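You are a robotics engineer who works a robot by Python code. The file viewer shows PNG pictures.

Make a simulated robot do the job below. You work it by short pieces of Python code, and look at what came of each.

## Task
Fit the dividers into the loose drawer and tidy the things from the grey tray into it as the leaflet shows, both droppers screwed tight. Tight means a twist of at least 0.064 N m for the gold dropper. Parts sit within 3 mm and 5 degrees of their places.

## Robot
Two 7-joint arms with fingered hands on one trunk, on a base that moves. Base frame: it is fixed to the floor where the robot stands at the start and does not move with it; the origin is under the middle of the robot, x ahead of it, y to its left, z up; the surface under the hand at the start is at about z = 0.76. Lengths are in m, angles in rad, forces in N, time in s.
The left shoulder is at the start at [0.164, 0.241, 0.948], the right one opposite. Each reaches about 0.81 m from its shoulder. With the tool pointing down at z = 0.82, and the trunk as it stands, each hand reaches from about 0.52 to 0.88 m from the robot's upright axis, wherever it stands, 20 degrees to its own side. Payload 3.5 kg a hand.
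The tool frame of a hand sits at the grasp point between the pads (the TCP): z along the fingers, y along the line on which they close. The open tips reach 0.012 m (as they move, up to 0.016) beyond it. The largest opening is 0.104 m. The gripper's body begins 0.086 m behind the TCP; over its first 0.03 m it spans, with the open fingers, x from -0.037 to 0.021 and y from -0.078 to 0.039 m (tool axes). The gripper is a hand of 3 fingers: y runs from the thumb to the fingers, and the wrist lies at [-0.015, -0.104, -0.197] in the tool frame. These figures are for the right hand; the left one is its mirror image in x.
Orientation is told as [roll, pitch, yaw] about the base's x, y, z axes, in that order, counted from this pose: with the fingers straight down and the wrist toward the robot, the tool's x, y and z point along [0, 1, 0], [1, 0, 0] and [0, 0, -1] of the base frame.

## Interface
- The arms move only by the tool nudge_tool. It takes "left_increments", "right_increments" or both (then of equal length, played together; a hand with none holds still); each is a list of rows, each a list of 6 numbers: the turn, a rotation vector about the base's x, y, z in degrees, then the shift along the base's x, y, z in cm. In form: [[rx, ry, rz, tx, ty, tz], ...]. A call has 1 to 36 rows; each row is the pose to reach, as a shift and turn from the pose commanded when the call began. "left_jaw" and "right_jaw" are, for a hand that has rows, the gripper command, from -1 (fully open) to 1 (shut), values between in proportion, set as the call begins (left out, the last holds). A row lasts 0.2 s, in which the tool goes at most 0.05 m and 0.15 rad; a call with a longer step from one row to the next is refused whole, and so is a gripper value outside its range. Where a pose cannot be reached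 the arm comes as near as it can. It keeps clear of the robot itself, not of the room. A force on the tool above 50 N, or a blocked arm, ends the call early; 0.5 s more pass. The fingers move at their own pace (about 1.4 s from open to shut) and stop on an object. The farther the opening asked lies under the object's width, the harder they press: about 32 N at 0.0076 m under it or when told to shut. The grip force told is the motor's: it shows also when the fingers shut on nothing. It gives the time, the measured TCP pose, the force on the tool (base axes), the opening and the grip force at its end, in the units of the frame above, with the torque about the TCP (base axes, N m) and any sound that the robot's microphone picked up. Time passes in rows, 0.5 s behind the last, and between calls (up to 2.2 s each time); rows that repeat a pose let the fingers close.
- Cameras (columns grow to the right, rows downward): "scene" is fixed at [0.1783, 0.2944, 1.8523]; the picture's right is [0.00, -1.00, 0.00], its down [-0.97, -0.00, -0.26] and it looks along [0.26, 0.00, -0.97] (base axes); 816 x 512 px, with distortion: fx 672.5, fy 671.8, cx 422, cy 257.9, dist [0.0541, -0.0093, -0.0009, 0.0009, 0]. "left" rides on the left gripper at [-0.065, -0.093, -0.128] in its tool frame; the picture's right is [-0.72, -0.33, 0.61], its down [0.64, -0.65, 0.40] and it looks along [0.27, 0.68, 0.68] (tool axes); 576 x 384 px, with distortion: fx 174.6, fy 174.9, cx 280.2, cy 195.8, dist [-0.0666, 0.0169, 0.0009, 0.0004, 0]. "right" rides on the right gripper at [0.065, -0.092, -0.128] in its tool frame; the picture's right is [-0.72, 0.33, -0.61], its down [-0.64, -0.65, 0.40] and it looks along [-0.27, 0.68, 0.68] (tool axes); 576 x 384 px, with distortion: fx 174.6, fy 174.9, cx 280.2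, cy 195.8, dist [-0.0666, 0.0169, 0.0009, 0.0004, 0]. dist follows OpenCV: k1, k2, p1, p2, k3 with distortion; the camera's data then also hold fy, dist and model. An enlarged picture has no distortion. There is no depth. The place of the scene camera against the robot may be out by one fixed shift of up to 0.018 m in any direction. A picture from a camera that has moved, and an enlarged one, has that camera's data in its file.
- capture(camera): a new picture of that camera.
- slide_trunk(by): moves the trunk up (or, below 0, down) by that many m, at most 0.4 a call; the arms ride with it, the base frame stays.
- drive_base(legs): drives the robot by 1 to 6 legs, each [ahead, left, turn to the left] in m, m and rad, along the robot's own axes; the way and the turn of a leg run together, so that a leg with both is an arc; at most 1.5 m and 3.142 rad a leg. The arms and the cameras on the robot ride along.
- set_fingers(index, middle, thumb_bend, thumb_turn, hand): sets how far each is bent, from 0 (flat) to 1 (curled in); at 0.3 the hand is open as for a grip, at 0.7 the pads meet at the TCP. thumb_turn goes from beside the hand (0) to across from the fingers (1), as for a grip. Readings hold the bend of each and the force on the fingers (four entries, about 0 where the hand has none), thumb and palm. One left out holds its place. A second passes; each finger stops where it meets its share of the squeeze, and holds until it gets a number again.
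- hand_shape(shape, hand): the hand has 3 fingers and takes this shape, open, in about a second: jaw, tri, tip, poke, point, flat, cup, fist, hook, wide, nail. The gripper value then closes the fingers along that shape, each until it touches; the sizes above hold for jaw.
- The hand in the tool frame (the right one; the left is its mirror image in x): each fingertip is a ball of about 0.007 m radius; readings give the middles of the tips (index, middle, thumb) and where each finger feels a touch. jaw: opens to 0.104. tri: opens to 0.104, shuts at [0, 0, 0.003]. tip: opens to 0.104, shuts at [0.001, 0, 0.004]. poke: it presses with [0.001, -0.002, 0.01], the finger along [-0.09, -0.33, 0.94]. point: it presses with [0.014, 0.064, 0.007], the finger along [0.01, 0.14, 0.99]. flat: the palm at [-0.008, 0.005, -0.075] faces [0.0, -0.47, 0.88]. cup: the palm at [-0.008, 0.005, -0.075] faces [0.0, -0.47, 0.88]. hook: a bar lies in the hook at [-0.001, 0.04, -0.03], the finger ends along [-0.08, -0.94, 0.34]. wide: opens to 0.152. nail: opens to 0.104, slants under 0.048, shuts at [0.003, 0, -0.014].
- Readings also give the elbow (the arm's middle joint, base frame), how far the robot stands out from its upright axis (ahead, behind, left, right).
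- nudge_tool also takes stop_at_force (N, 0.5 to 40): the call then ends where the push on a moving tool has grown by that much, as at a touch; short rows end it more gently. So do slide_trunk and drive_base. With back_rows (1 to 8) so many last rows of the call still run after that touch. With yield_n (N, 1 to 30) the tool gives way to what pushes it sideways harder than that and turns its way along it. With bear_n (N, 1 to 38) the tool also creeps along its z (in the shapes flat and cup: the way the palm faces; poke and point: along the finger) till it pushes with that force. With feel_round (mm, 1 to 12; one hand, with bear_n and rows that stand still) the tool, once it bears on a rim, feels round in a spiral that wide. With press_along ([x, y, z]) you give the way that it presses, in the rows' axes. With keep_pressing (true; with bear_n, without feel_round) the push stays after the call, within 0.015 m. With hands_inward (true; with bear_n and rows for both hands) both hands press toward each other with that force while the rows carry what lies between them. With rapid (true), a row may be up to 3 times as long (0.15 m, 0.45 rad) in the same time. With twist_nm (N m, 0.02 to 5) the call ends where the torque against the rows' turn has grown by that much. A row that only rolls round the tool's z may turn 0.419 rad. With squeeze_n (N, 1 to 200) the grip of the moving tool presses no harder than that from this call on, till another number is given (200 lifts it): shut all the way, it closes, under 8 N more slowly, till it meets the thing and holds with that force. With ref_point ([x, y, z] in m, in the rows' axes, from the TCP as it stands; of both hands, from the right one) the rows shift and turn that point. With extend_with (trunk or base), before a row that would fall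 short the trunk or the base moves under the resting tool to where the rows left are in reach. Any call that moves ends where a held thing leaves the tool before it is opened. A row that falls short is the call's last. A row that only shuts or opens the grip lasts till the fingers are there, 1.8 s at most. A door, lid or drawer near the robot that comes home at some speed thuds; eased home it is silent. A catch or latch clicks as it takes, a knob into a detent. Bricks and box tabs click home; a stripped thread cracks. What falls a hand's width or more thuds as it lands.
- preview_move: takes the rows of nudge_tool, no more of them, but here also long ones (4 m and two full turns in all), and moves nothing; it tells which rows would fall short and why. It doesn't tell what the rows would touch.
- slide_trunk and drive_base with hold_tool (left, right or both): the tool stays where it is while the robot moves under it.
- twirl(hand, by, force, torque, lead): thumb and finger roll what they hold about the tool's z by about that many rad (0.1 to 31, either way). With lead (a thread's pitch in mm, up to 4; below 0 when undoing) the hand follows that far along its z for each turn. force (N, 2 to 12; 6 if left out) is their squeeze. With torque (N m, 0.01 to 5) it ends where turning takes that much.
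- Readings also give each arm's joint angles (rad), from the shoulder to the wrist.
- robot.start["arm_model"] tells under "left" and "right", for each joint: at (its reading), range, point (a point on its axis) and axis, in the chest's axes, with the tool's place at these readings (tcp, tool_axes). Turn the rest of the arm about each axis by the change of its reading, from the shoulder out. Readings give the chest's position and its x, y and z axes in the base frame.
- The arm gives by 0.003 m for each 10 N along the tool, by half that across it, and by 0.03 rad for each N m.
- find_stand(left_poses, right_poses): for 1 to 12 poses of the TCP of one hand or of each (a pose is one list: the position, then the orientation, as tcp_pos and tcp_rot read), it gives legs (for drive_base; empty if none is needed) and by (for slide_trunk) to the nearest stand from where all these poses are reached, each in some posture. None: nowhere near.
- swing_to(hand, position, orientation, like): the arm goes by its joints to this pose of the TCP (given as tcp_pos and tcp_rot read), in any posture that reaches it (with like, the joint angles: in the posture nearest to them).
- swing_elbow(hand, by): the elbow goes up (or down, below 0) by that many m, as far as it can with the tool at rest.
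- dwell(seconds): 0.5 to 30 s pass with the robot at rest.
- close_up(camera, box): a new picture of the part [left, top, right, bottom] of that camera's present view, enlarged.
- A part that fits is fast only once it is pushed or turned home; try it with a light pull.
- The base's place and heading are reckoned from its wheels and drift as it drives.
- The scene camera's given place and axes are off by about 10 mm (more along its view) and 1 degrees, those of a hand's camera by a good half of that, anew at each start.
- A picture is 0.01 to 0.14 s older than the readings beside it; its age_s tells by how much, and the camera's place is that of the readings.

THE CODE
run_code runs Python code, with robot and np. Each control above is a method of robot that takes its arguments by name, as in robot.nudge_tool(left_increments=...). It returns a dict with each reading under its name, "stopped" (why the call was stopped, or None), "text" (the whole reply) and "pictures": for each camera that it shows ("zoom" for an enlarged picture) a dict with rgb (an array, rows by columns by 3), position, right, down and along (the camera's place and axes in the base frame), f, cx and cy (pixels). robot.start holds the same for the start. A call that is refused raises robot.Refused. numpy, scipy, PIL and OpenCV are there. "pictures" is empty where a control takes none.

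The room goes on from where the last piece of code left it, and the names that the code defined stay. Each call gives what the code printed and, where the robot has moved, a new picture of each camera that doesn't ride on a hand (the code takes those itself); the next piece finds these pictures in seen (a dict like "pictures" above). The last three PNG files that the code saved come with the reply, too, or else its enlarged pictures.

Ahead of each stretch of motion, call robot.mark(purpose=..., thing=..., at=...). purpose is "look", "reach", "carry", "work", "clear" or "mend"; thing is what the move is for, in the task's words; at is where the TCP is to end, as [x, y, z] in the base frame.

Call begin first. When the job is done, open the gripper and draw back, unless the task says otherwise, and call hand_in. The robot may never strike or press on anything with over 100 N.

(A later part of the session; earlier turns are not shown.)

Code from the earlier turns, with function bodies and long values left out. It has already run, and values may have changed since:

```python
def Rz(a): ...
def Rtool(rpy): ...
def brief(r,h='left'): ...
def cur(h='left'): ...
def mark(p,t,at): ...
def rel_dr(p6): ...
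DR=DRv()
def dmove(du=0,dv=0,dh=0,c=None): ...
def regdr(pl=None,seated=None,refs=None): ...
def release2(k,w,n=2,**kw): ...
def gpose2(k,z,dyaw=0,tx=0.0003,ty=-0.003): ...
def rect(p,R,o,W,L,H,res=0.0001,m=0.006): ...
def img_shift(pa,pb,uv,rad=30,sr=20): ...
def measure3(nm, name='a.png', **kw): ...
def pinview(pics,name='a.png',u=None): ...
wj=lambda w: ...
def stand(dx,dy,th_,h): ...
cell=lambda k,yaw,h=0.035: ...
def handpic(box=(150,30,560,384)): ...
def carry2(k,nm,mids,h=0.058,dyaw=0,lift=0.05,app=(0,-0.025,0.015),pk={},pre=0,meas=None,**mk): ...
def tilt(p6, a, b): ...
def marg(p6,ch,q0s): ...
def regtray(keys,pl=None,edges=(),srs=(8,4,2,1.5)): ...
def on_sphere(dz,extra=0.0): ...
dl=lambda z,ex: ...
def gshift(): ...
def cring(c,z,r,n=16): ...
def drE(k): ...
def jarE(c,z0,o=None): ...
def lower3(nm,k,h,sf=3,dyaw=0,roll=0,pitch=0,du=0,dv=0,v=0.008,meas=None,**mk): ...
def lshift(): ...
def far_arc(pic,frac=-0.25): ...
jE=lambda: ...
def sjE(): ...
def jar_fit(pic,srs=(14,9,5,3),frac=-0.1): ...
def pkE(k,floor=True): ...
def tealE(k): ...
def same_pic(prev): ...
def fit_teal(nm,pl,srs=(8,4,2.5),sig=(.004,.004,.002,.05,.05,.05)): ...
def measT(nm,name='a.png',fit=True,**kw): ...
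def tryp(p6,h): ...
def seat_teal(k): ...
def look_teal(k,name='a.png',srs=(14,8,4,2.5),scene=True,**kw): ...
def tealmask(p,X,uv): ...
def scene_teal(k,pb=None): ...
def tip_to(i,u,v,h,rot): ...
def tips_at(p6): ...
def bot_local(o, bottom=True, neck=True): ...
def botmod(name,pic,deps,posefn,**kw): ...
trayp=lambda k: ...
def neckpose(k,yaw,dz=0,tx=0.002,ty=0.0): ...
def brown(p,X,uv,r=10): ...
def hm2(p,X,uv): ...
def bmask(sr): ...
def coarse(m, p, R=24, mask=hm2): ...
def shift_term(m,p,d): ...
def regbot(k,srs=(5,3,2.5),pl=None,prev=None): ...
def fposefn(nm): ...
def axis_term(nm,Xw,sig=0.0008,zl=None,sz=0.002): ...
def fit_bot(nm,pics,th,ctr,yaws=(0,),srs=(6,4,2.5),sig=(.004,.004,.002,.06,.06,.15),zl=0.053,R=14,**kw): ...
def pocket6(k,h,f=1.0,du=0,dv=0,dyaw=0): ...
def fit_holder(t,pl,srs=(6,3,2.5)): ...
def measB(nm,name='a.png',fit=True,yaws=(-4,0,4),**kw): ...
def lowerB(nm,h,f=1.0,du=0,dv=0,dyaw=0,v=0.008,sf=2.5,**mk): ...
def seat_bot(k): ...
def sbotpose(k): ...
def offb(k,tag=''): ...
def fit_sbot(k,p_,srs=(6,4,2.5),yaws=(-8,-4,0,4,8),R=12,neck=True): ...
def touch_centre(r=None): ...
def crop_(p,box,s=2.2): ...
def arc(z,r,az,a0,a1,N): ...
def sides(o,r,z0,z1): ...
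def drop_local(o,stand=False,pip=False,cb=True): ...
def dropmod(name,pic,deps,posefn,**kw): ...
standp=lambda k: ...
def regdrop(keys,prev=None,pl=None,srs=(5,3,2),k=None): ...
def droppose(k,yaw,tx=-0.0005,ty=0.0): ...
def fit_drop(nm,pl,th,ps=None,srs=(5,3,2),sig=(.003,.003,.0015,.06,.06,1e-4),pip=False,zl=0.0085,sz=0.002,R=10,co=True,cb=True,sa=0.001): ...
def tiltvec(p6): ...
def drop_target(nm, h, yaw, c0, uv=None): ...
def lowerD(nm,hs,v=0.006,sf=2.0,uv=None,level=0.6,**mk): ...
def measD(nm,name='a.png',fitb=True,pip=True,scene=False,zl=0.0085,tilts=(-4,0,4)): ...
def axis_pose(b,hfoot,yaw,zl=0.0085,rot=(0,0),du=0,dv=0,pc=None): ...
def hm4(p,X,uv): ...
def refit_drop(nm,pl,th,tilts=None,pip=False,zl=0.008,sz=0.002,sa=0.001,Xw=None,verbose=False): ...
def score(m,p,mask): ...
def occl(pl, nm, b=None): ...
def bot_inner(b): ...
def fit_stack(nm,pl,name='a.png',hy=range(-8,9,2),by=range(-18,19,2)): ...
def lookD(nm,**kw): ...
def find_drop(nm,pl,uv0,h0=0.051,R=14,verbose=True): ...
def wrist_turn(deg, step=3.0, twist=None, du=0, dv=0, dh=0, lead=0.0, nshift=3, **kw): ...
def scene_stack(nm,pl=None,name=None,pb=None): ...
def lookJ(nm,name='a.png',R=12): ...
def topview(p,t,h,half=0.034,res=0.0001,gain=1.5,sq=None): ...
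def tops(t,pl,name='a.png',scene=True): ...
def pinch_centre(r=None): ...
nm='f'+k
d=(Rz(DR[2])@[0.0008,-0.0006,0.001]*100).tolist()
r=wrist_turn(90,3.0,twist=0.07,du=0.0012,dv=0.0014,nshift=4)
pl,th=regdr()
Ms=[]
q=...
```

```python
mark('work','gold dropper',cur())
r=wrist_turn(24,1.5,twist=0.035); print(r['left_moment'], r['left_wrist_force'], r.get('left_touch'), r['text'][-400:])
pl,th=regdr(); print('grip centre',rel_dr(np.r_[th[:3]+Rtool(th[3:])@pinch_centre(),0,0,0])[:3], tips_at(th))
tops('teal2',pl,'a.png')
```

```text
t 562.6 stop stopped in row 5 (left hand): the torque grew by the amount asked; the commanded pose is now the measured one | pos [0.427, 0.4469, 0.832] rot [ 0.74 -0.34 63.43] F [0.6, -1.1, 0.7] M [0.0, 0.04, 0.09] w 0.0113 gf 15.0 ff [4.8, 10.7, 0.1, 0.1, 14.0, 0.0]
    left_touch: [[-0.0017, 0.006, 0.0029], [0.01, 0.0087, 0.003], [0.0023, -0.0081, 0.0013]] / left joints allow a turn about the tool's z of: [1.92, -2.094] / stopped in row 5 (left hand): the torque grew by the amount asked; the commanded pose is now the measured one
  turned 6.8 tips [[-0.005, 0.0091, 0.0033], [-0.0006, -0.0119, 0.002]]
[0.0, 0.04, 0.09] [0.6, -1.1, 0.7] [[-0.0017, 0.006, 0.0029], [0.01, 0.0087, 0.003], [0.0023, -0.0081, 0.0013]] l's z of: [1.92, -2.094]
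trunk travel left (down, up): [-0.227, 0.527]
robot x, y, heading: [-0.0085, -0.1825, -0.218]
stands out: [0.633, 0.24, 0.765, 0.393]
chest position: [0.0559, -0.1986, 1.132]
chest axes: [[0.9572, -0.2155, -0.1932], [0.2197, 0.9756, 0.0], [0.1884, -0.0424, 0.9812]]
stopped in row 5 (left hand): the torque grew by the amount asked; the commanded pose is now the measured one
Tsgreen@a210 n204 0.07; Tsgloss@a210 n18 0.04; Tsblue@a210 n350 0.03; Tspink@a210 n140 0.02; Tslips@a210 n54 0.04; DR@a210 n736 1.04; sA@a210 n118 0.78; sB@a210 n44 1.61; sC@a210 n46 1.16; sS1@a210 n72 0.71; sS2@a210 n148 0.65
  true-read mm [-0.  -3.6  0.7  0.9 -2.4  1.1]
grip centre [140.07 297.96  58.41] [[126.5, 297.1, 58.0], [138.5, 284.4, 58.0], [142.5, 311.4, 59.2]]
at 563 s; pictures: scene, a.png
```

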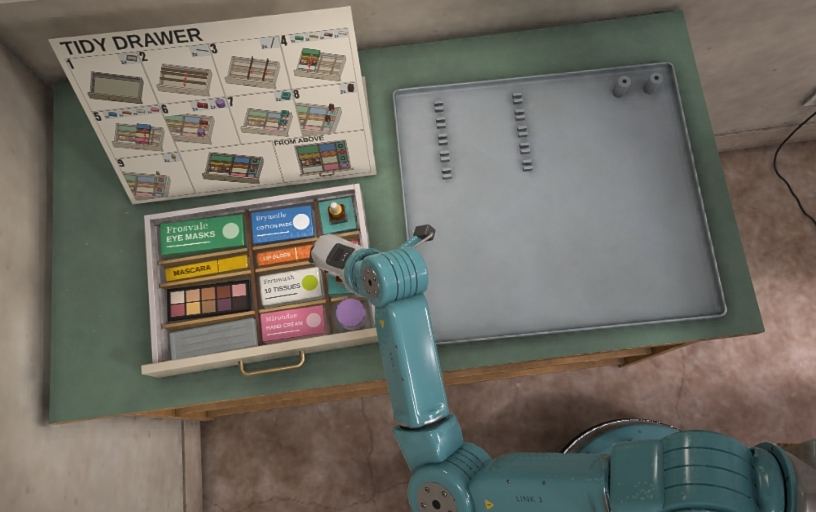

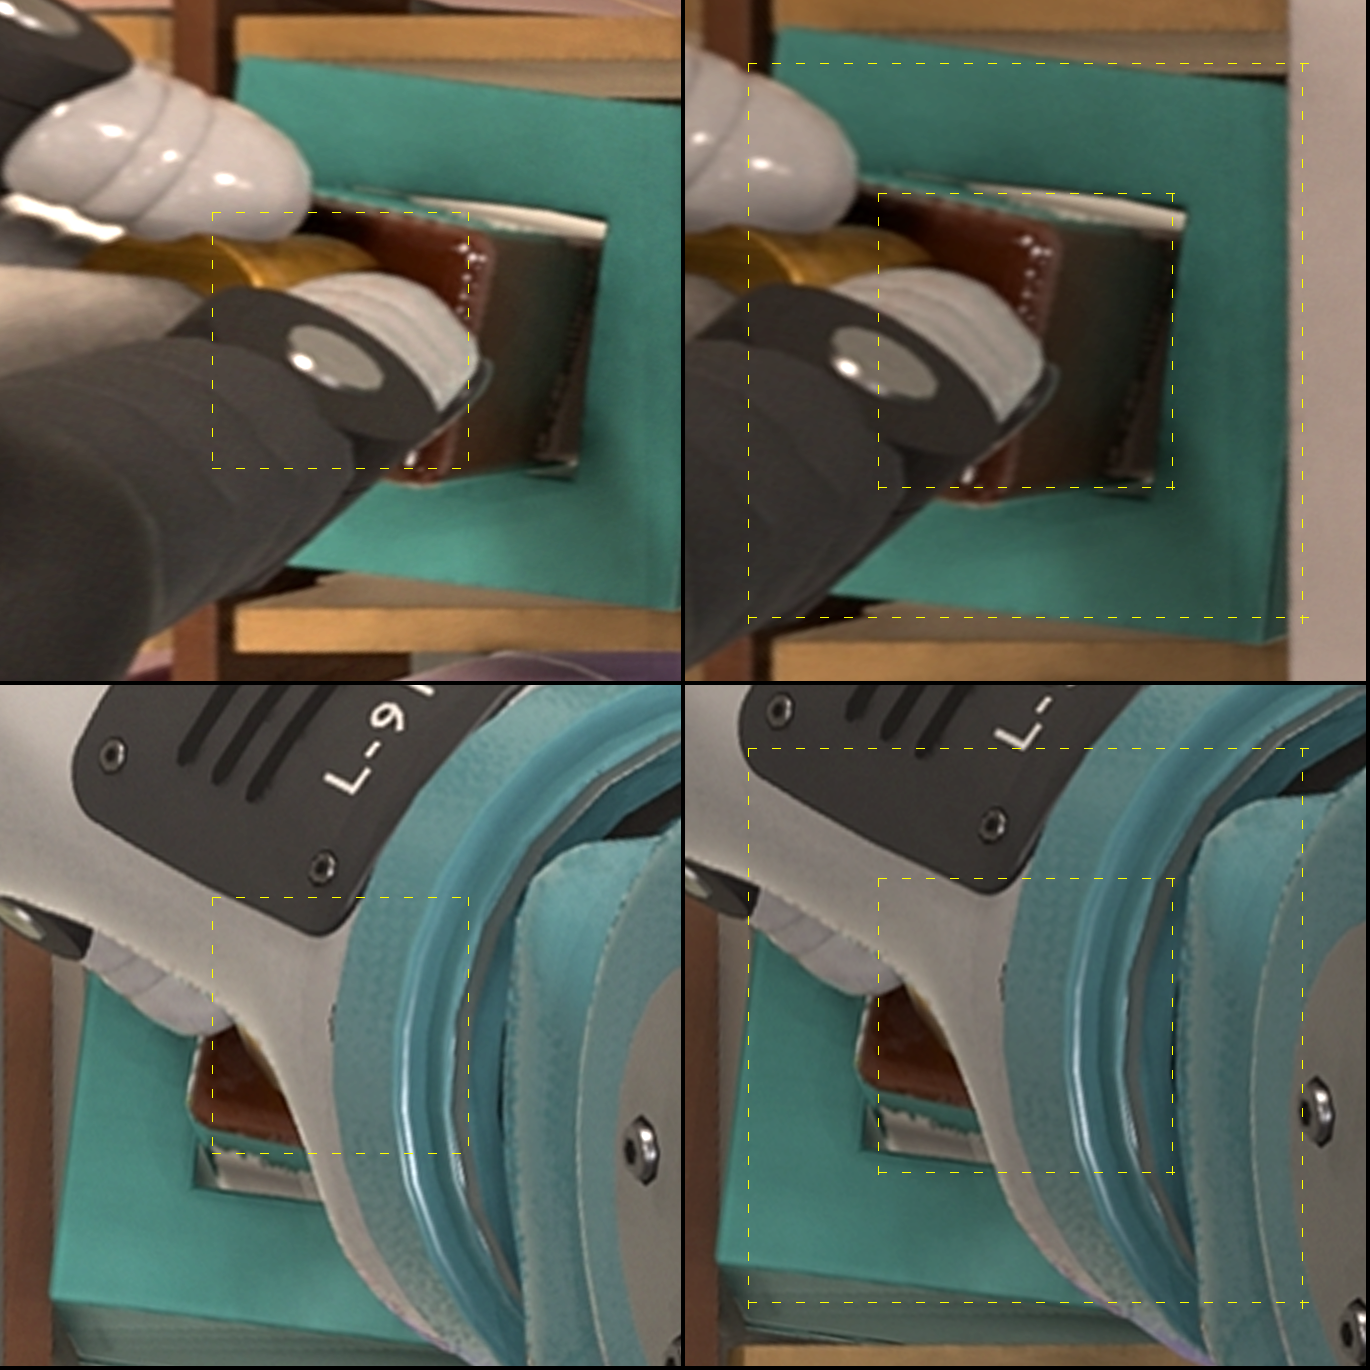

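```python
mark('work','bottle holder',dmove(0.0007,0.0005,0))
r=wrist_turn(-25,3.1,du=0.0007,dv=0.0005,nshift=6); print(r['left_moment'], r['left_wrist_force'], r.get('left_touch'))
pl,th=regdr(); print('grip centre',rel_dr(np.r_[th[:3]+Rtool(th[3:])@pinch_centre(),0,0,0])[:3], tips_at(th))
tops('teal2',pl,'a.png')
```

```text
t 564.5 stop None | pos [0.4261, 0.4483, 0.8321] rot [ 0.57 -0.17 88.24] F [-0.1, 0.8, 0.1] M [-0.01, 0.01, -0.03] w 0.0119 gf 10.1 ff [2.2, 8.5, 0.1, 0.0, 8.2, 0.1]
    left_touch: [[-0.001, 0.0059, 0.0019], [0.009, 0.0098, 0.0034], [0.0039, -0.0081, 0.0015]] / left joints allow a turn about the tool's z of: [2.443, -0.524]
  turned -24.8 tips [[-0.0048, 0.0079, 0.0031], [0.0032, -0.0133, 0.0015]]
[-0.01, 0.01, -0.03] [-0.1, 0.8, 0.1] [[-0.001, 0.0059, 0.0019], [0.009, 0.0098, 0.0034], [0.0039, -0.0081, 0.0015]]
Tsgreen@a211 n398 0.05; Tspal@a211 n222 0.05; Tstissue@a211 n28 0.28; Tsgloss@a211 n118 0.20; Tsblue@a211 n352 0.05; Tslips@a211 n56 0.04; DR@a211 n812 0.69; sA@a211 n310 1.05; sB@a211 n311 0.82; sC@a211 n28 0.91; sS1@a211 n98 0.36; sS2@a211 n119 0.77
  true-read mm [ 0.5 -3.8 -0.2 -4.5 -2.9 -1.9]
grip centre [143.3  298.26  57.59] [[129.8, 293.4, 57.4], [144.3, 283.9, 56.4], [142.0, 312.6, 58.9]]
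at 565 s; pictures: scene, a.png
```

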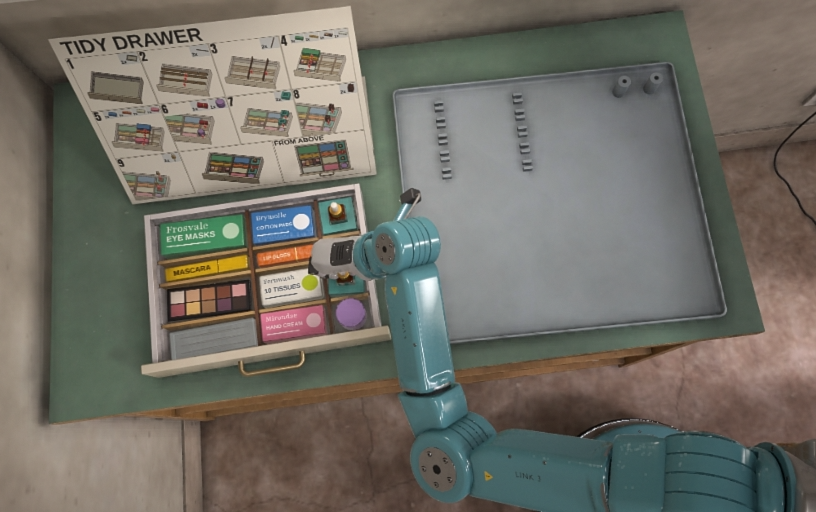

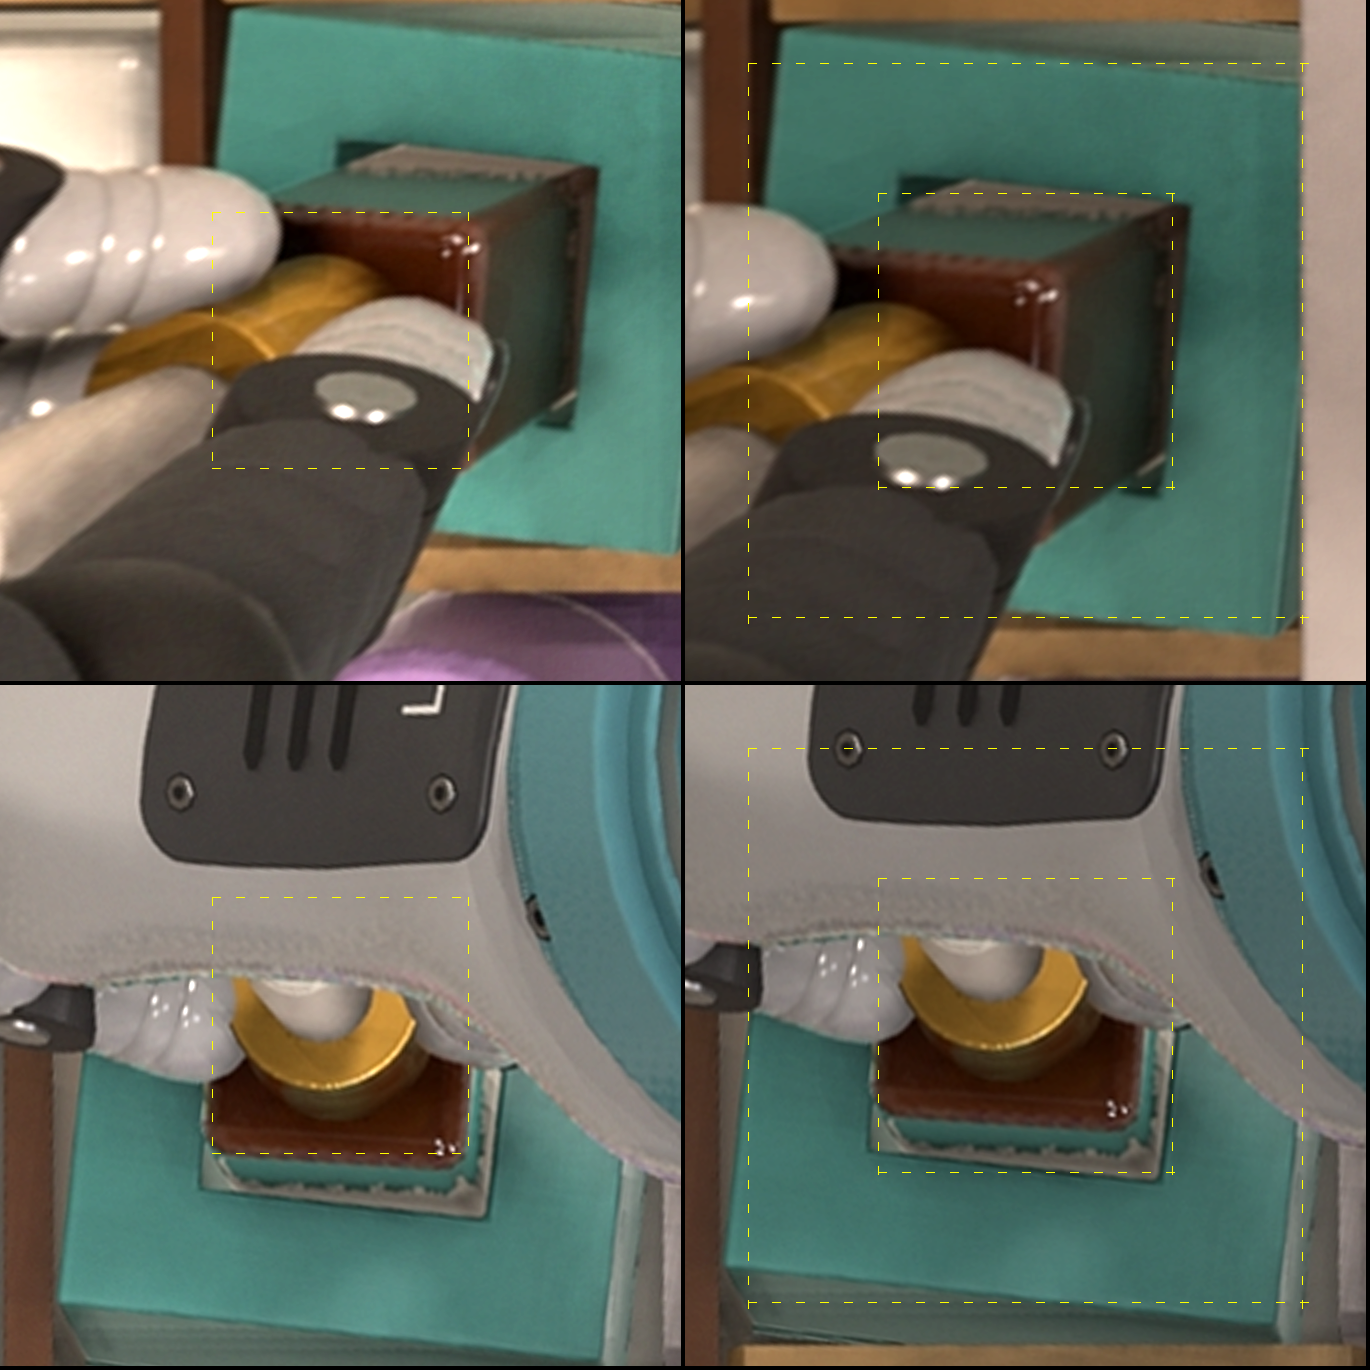

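```python
mark('work','bottle holder',cur())
r=wrist_turn(-6,2.0); print(r['left_moment'], r['left_wrist_force'], r.get('left_touch'))
pl,th=regdr(); print('grip centre',rel_dr(np.r_[th[:3]+Rtool(th[3:])@pinch_centre(),0,0,0])[:3], tips_at(th))
tops('teal2',pl,'a.png')
```

```text
t 565.7 stop None | pos [0.4266, 0.4501, 0.8304] rot [ 0.57 -0.06 94.14] F [-0.1, 0.2, 0.1] M [0.01, 0.02, 0.02] w 0.0116 gf 10.8 ff [3.2, 8.5, 0.0, 0.0, 8.5, 0.0]
    left_touch: [[-0.0019, 0.0069, 0.0019], [0.0101, 0.01, 0.003], [0.0019, -0.0065, 0.0022]] / left joints allow a turn about the tool's z of: [2.443, -1.396]
  turned -5.9 tips [[-0.0052, 0.0088, 0.0033], [0.0008, -0.0125, 0.0018]]
[0.01, 0.02, 0.02] [-0.1, 0.2, 0.1] [[-0.0019, 0.0069, 0.0019], [0.0101, 0.01, 0.003], [0.0019, -0.0065, 0.0022]]
Tsgreen@a212 n422 0.04; Tspal@a212 n410 0.05; Tstissue@a212 n104 0.10; Tsgloss@a212 n118 0.17; Tsblue@a212 n348 0.06; Tslips@a212 n56 0.06; DR@a212 n855 0.70; sA@a212 n205 1.19; sB@a212 n313 0.80; sC@a212 n54 0.95; sS1@a212 n118 0.49; sS2@a212 n109 0.85
  true-read mm [-0.6 -4.8  1.7 -4.9 -3.6  0. ]
grip centre [143.02 298.06  57.66] [[130.4, 291.2, 57.4], [146.4, 284.1, 56.6], [138.6, 311.7, 58.9]]
at 566 s; pictures: scene, a.png
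```

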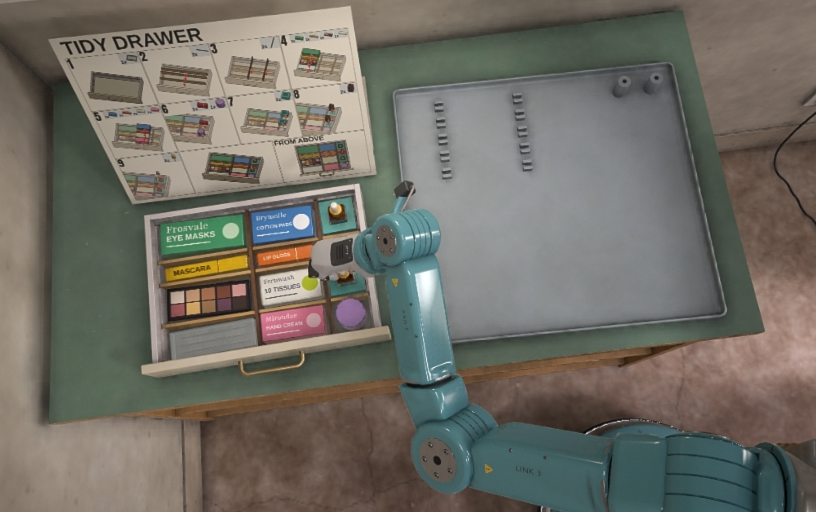

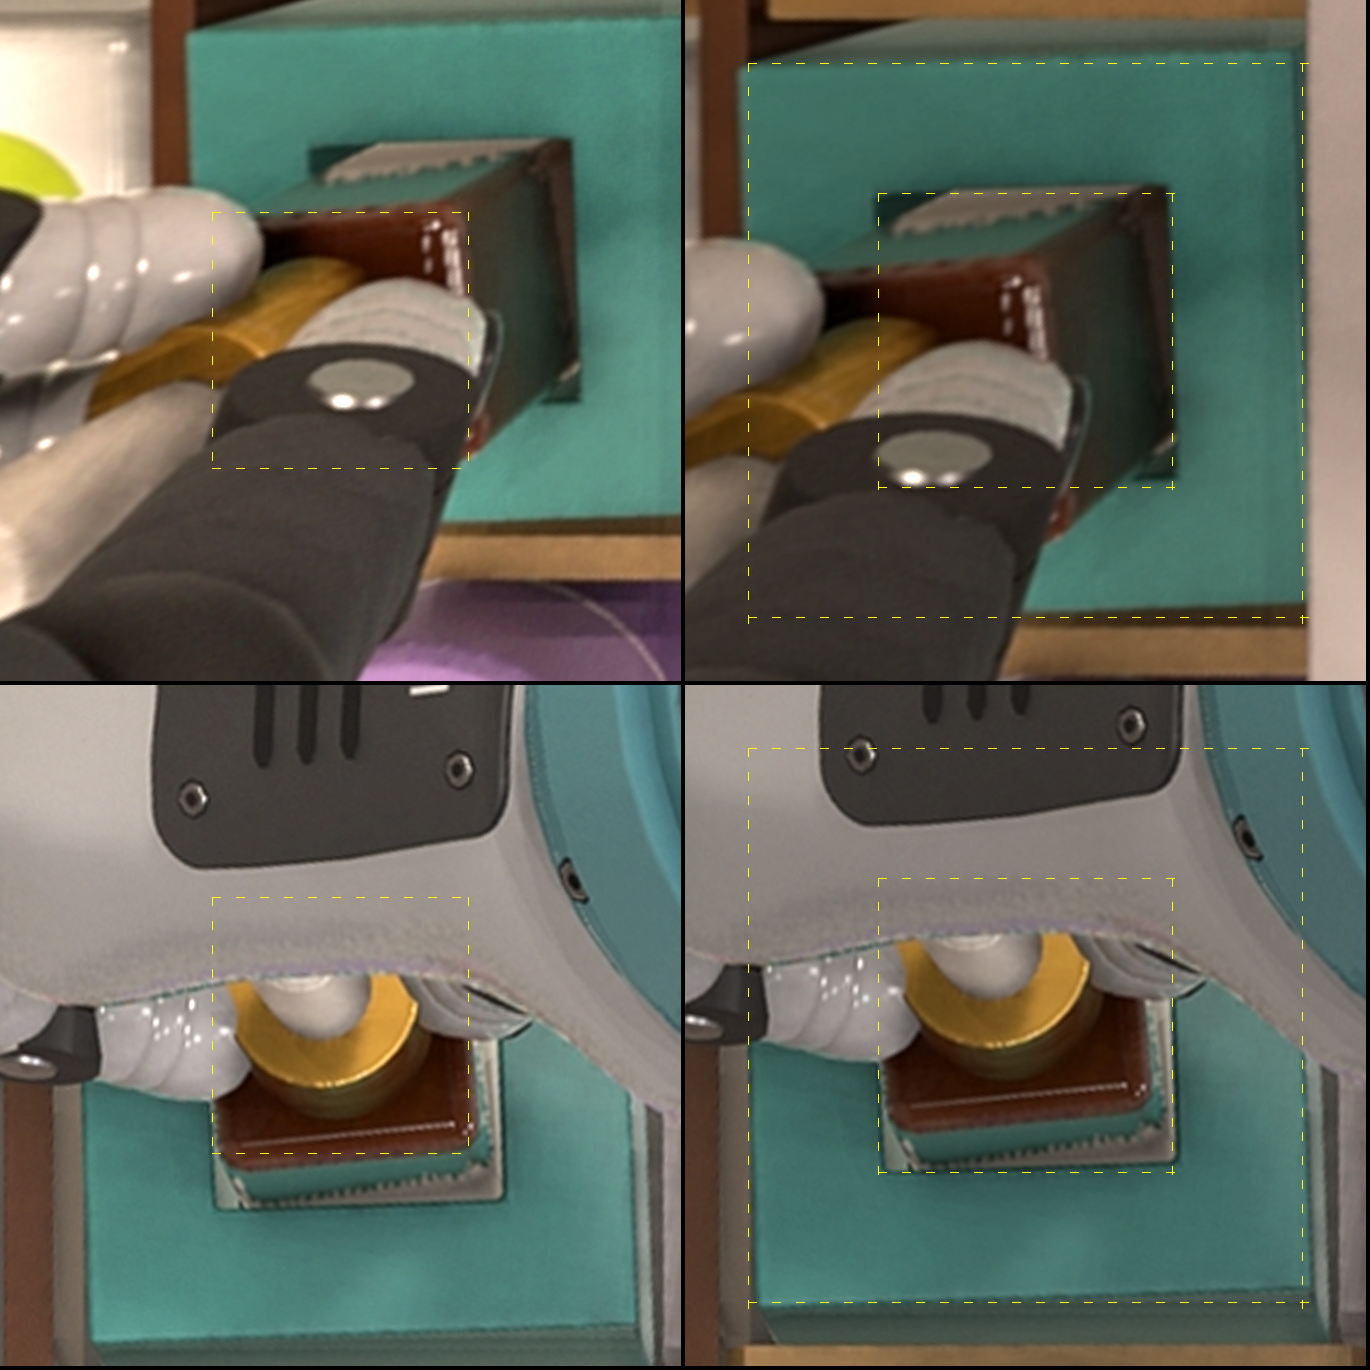

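```python
mark('work','bottle',cur())
r=wrist_turn(6,2.0); print(r['left_moment'], r['left_wrist_force'], r.get('left_touch'))
pl,th=regdr(); print('grip centre',rel_dr(np.r_[th[:3]+Rtool(th[3:])@pinch_centre(),0,0,0])[:3], tips_at(th))
tops('teal2',pl,'a.png')
```

```text
t 566.7 stop None | pos [0.4258, 0.4482, 0.8318] rot [ 0.69 -0.17 88.46] F [1.1, -0.1, 0.7] M [-0.01, 0.02, 0.02] w 0.0122 gf 10.3 ff [3.1, 8.5, 0.1, 0.0, 8.6, 0.0]
    left_touch: [[-0.0015, 0.0074, 0.002], [0.0087, 0.0099, 0.003], [0.0027, -0.0071, 0.0017]] / left joints allow a turn about the tool's z of: [2.443, -0.524]
  turned 5.7 tips [[-0.0052, 0.0088, 0.0033], [-0.0005, -0.0125, 0.0025]]
[-0.01, 0.02, 0.02] [1.1, -0.1, 0.7] [[-0.0015, 0.0074, 0.002], [0.0087, 0.0099, 0.003], [0.0027, -0.0071, 0.0017]]
Tsgreen@a213 n402 0.05; Tspal@a213 n222 0.05; Tstissue@a213 n28 0.22; Tsgloss@a213 n118 0.20; Tsblue@a213 n352 0.05; Tslips@a213 n56 0.04; DR@a213 n808 0.66; sA@a213 n313 1.05; sB@a213 n311 0.75; sC@a213 n33 0.78; sS1@a213 n101 0.37; sS2@a213 n121 0.82
  true-read mm [ 0.7 -3.5  1.5 -5.9 -4.3 -2.7]
grip centre [142.73 298.33  58.62] [[129.3, 292.4, 58.6], [144.4, 283.7, 57.9], [138.2, 312.3, 59.3]]
at 567 s; pictures: scene, a.png
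```

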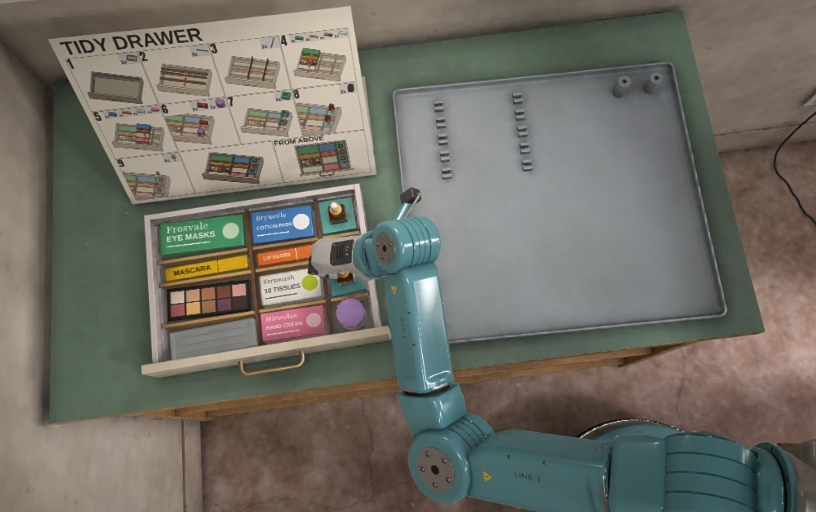

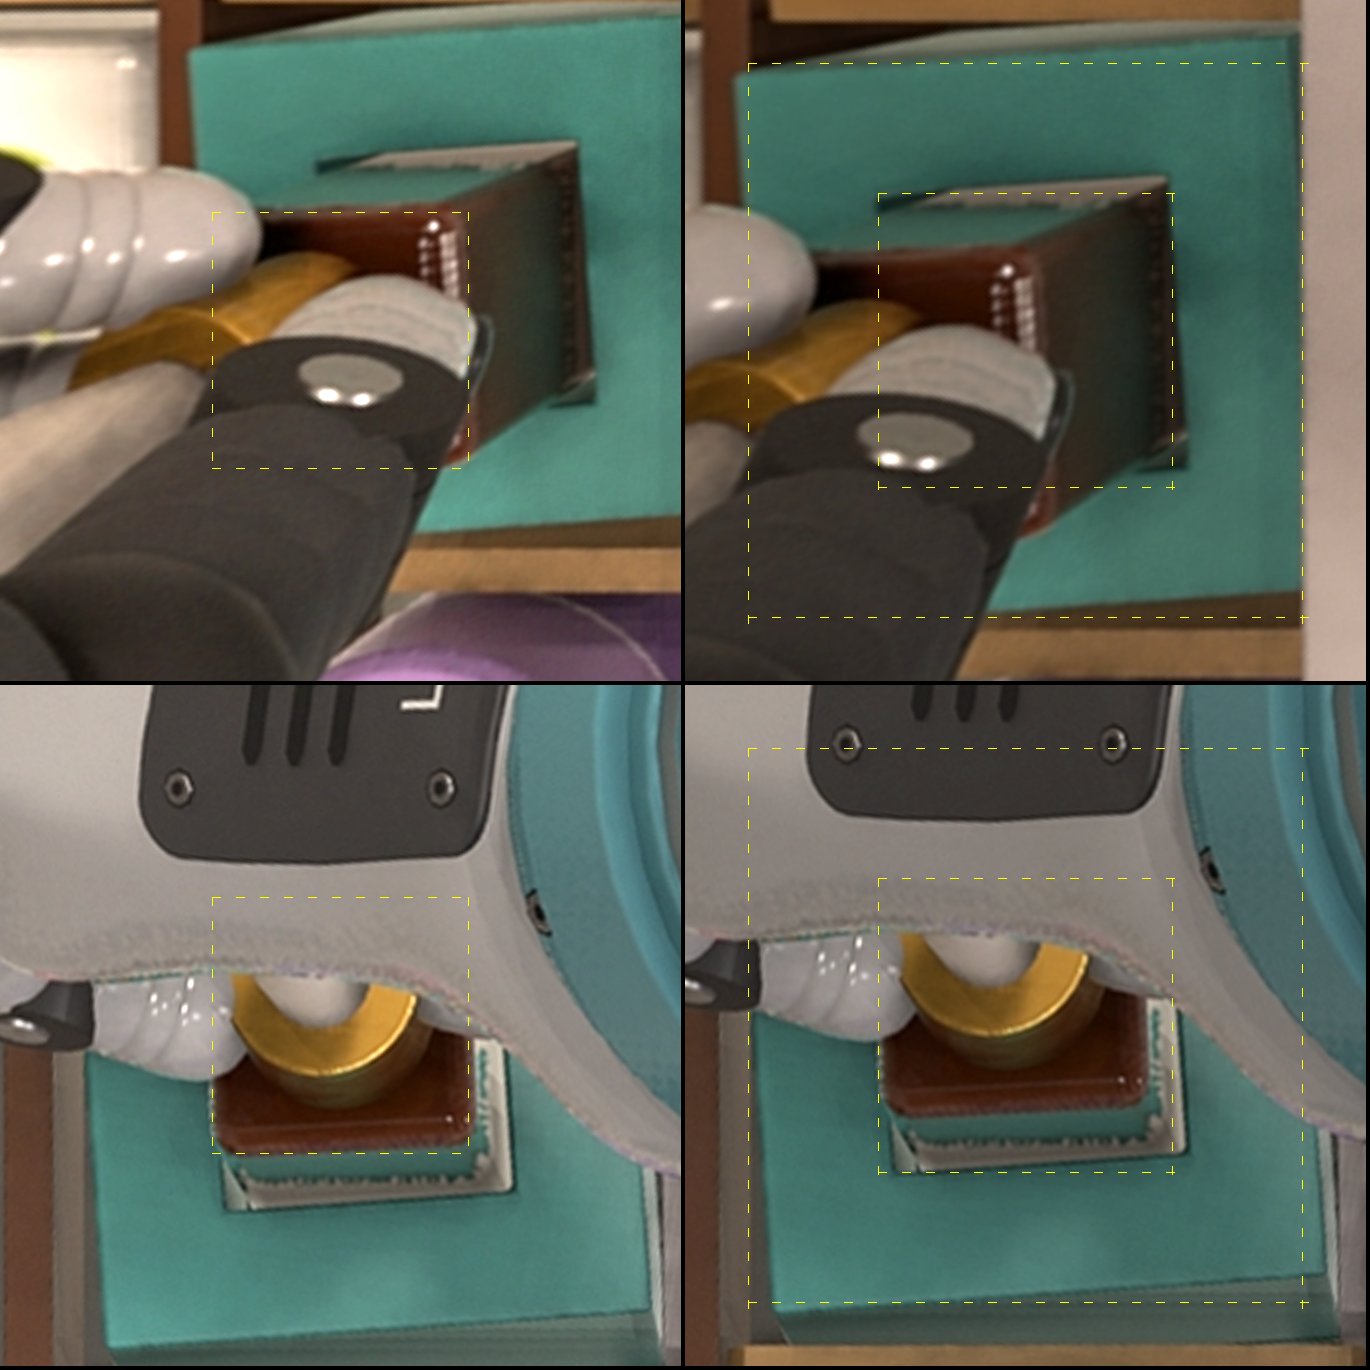

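```python
mark('work','bottle holder',cur())
r=wrist_turn(4,1.0,du=0.0004,dv=0.0002); print(r['left_moment'], r['left_wrist_force'], r.get('left_touch'))
pl,th=regdr(); print('grip centre',rel_dr(np.r_[th[:3]+Rtool(th[3:])@pinch_centre(),0,0,0])[:3], tips_at(th))
tops('teal2',pl,'a.png')
```

```text
t 567.8 stop None | pos [0.4259, 0.4479, 0.8327] rot [ 0.69 -0.23 84.28] F [0.5, 0.2, -0.4] M [0.02, 0.0, 0.02] w 0.012 gf 10.8 ff [2.7, 7.9, 0.0, 0.0, 8.1, 0.0]
    left_touch: [[-0.0017, 0.0063, 0.0013], [0.0099, 0.0091, 0.0029], [0.0004, -0.008, 0.002]] / left joints allow a turn about the tool's z of: [2.269, -1.571]
  turned 4.2 tips [[-0.0052, 0.0088, 0.0033], [-0.0019, -0.0133, 0.0017]]
[0.02, 0.0, 0.02] [0.5, 0.2, -0.4] [[-0.0017, 0.0063, 0.0013], [0.0099, 0.0091, 0.0029], [0.0004, -0.008, 0.002]]
Tsgreen@a214 n386 0.05; Tspal@a214 n82 0.05; Tsgloss@a214 n118 0.16; Tsblue@a214 n354 0.03; Tslips@a214 n56 0.04; DR@a214 n803 0.60; sA@a214 n313 0.97; sB@a214 n204 0.82; sC@a214 n31 0.81; sS1@a214 n95 0.44; sS2@a214 n131 0.73
  true-read mm [ 0.3 -4.  -0.6 -3.1 -3.2  6.8]
grip centre [142.78 299.79  57.98] [[129.2, 293.6, 57.4], [144.1, 284.9, 57.7], [138.2, 314.0, 58.8]]
at 568 s; pictures: scene, a.png
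```

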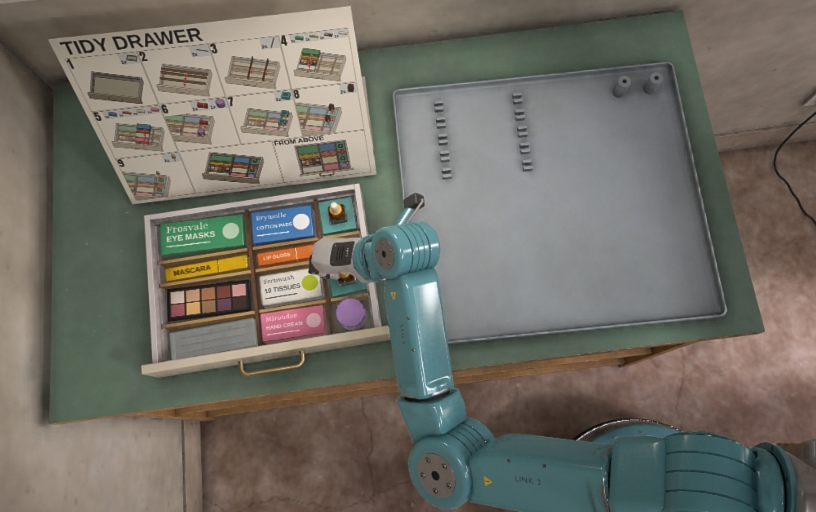

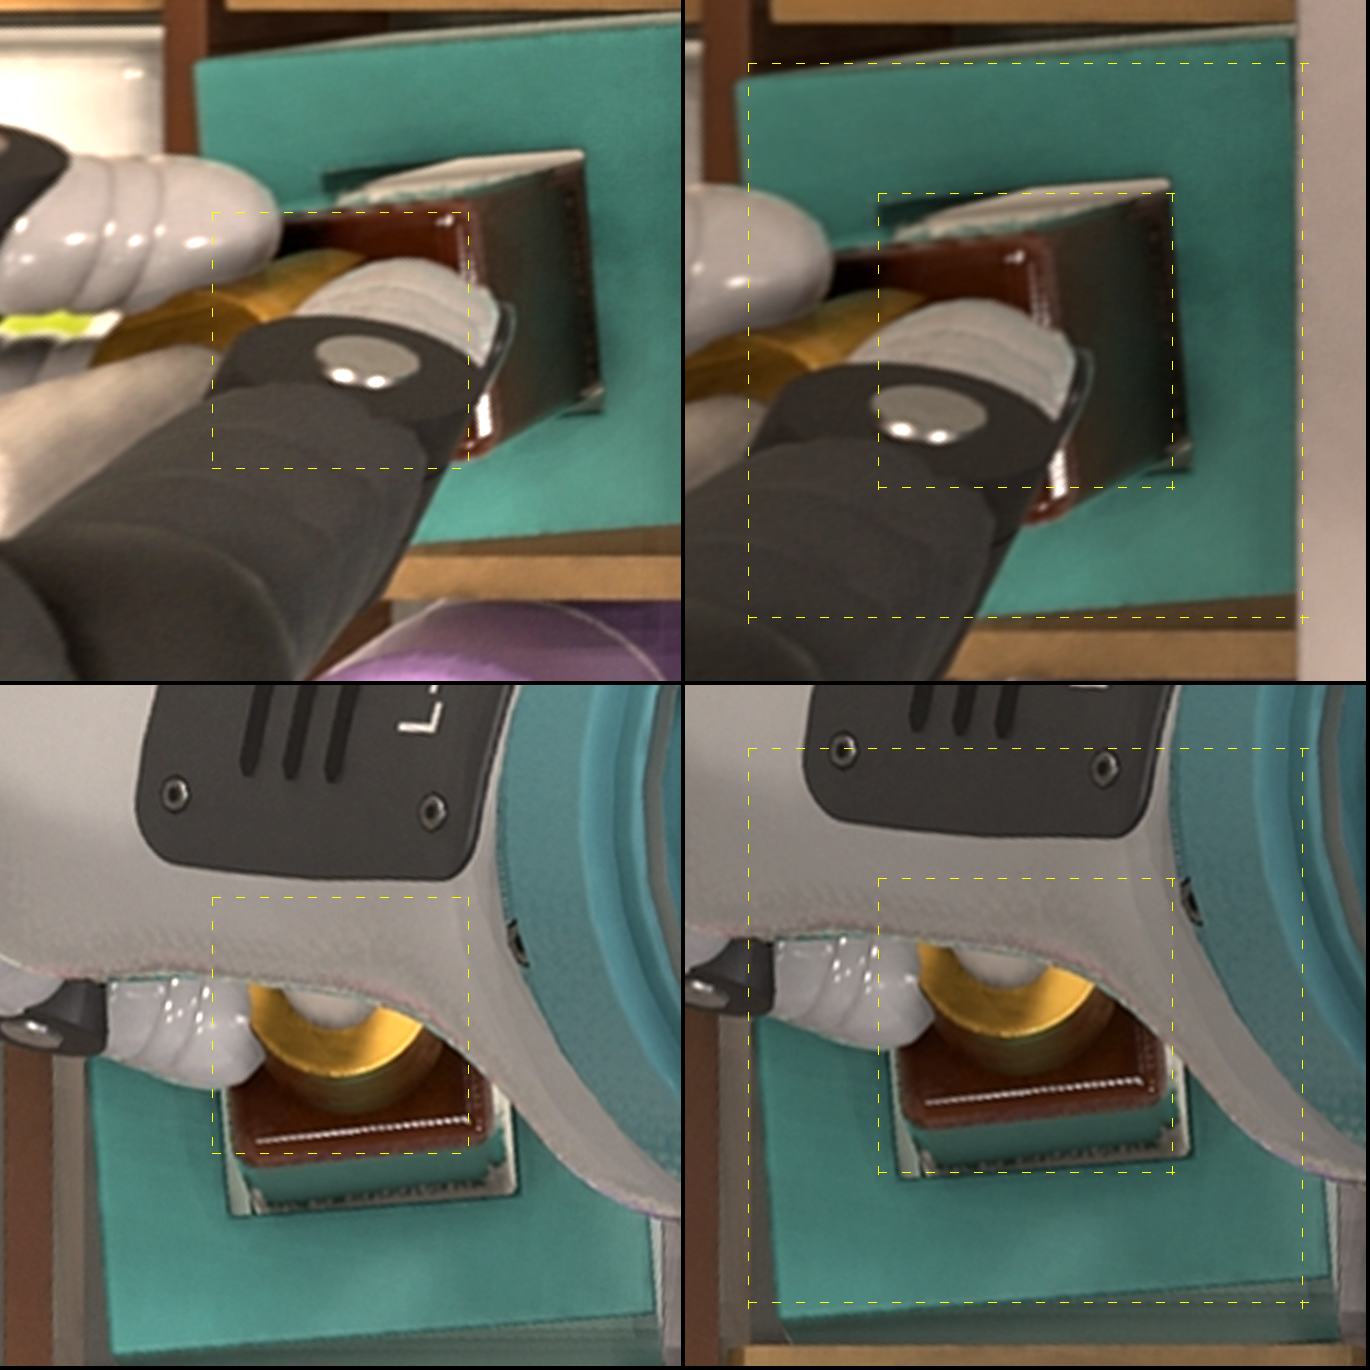

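```python
pl,th=regdr(); print('grip centre',rel_dr(np.r_[th[:3]+Rtool(th[3:])@pinch_centre(),0,0,0])[:3], tips_at(th))
tops('teal2',pl,'a.png')
```

```text
Tsgreen@a215 n390 0.05; Tspal@a215 n82 0.04; Tsgloss@a215 n118 0.16; Tsblue@a215 n354 0.03; Tslips@a215 n56 0.04; DR@a215 n802 0.60; sA@a215 n310 0.96; sB@a215 n205 0.83; sC@a215 n30 0.80; sS1@a215 n96 0.44; sS2@a215 n129 0.82
  true-read mm [ 0.3 -4.  -0.6 -3.2 -3.2  6.9]
grip centre [142.77 299.79  57.98] [[129.2, 293.6, 57.4], [144.1, 284.9, 57.7], [138.2, 314.0, 58.8]]
at 568 s; pictures: a.png
```

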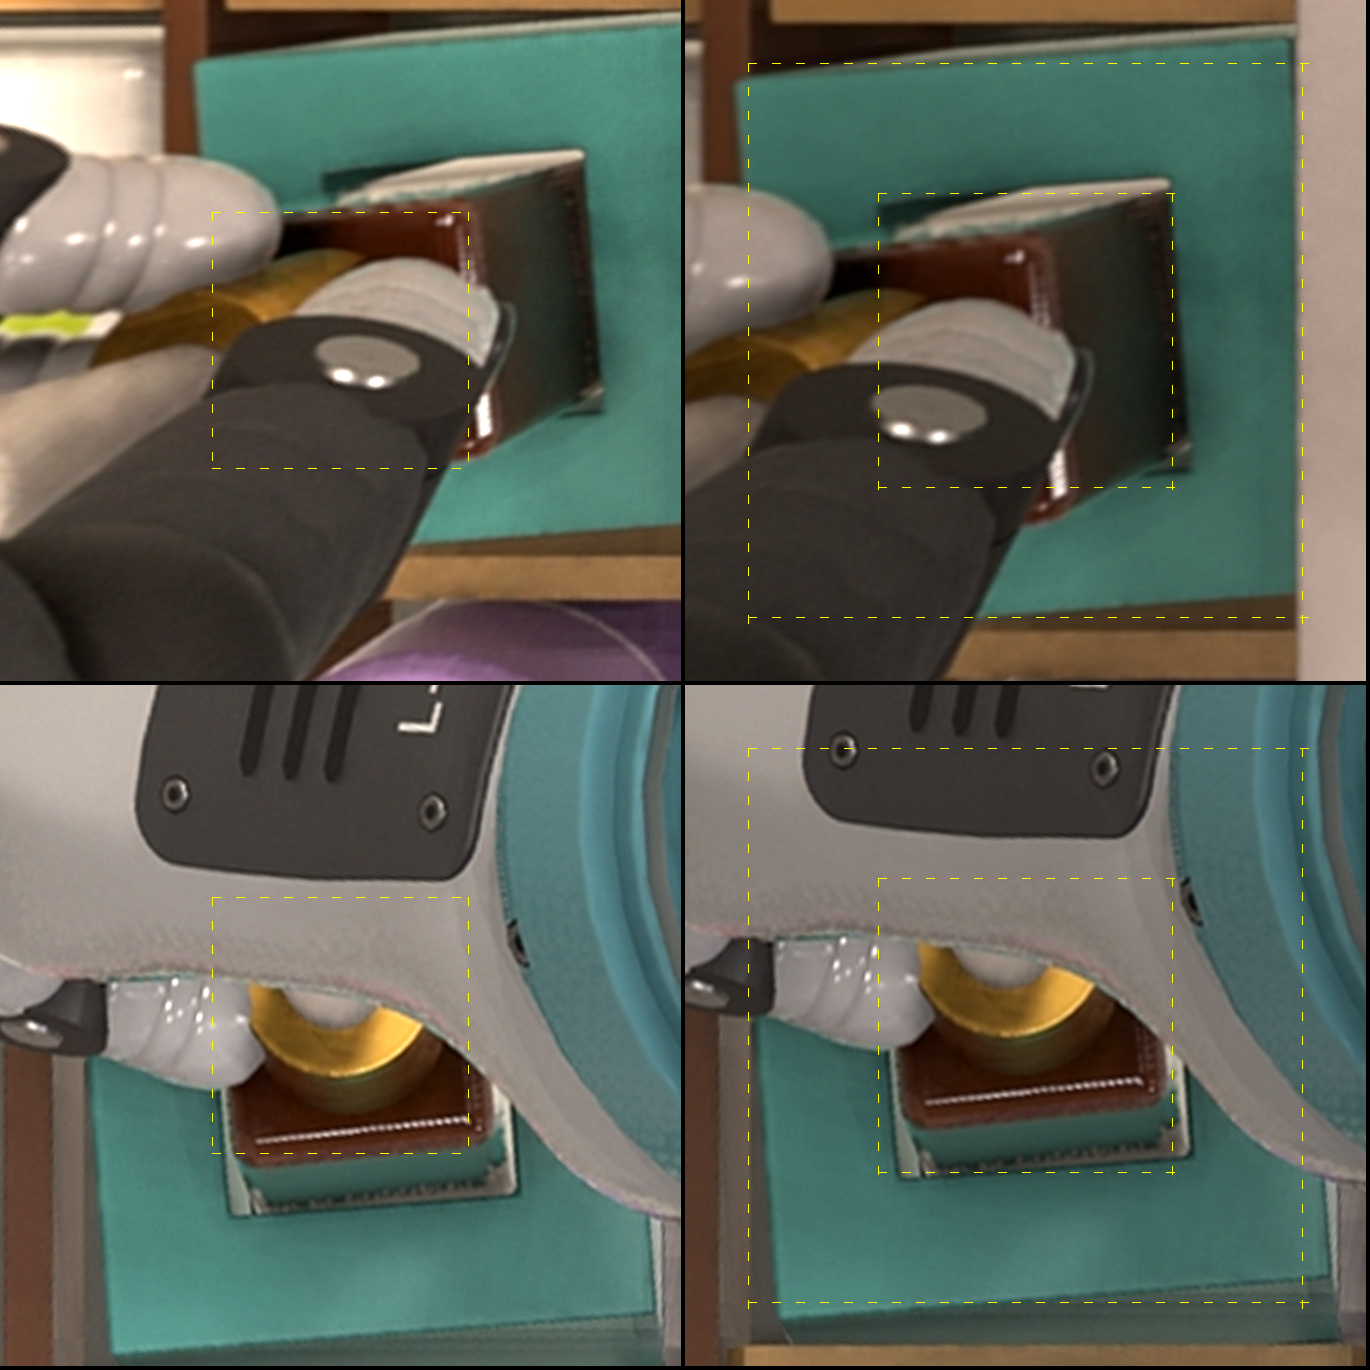

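```python
mark('work','bottle holder',cur())
r=wrist_turn(7,1.75,dv=-0.0005); print(r['left_moment'], r['left_wrist_force'], r.get('left_touch'))
pl,th=regdr(); print('grip centre',rel_dr(np.r_[th[:3]+Rtool(th[3:])@pinch_centre(),0,0,0])[:3], tips_at(th))
tops('teal2',pl,'a.png')
```

```text
t 568.8 stop None | pos [0.4252, 0.4488, 0.8321] rot [ 0.69 -0.23 77.41] F [0.2, -0.7, -0.7] M [0.01, -0.02, -0.02] w 0.0114 gf 9.6 ff [2.7, 8.9, 0.0, 0.0, 8.9, 0.1]
    left_touch: [[-0.0025, 0.0052, 0.0022], [0.0103, 0.0095, 0.0033], [0.0009, -0.008, 0.0021]] / left joints allow a turn about the tool's z of: [2.269, -0.698]
  turned 6.9 tips [[-0.0052, 0.0088, 0.0033], [-0.001, -0.0117, 0.0029]]
[0.01, -0.02, -0.02] [0.2, -0.7, -0.7] [[-0.0025, 0.0052, 0.0022], [0.0103, 0.0095, 0.0033], [0.0009, -0.008, 0.0021]]
Tsgreen@a216 n374 0.05; Tspal@a216 n10 0.10; Tsgloss@a216 n118 0.04; Tsblue@a216 n350 0.03; Tslips@a216 n56 0.05; DR@a216 n770 0.87; sA@a216 n301 0.98; sB@a216 n88 0.93; sC@a216 n38 1.52; sS1@a216 n79 0.52; sS2@a216 n135 0.74
  true-read mm [ 1.4 -3.7  0.1  0.8 -3.   2.4]
grip centre [141.17 297.05  57.77] [[127.8, 293.5, 57.4], [141.2, 283.2, 58.1], [139.5, 310.8, 57.7]]
at 569 s; pictures: scene, a.png
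```

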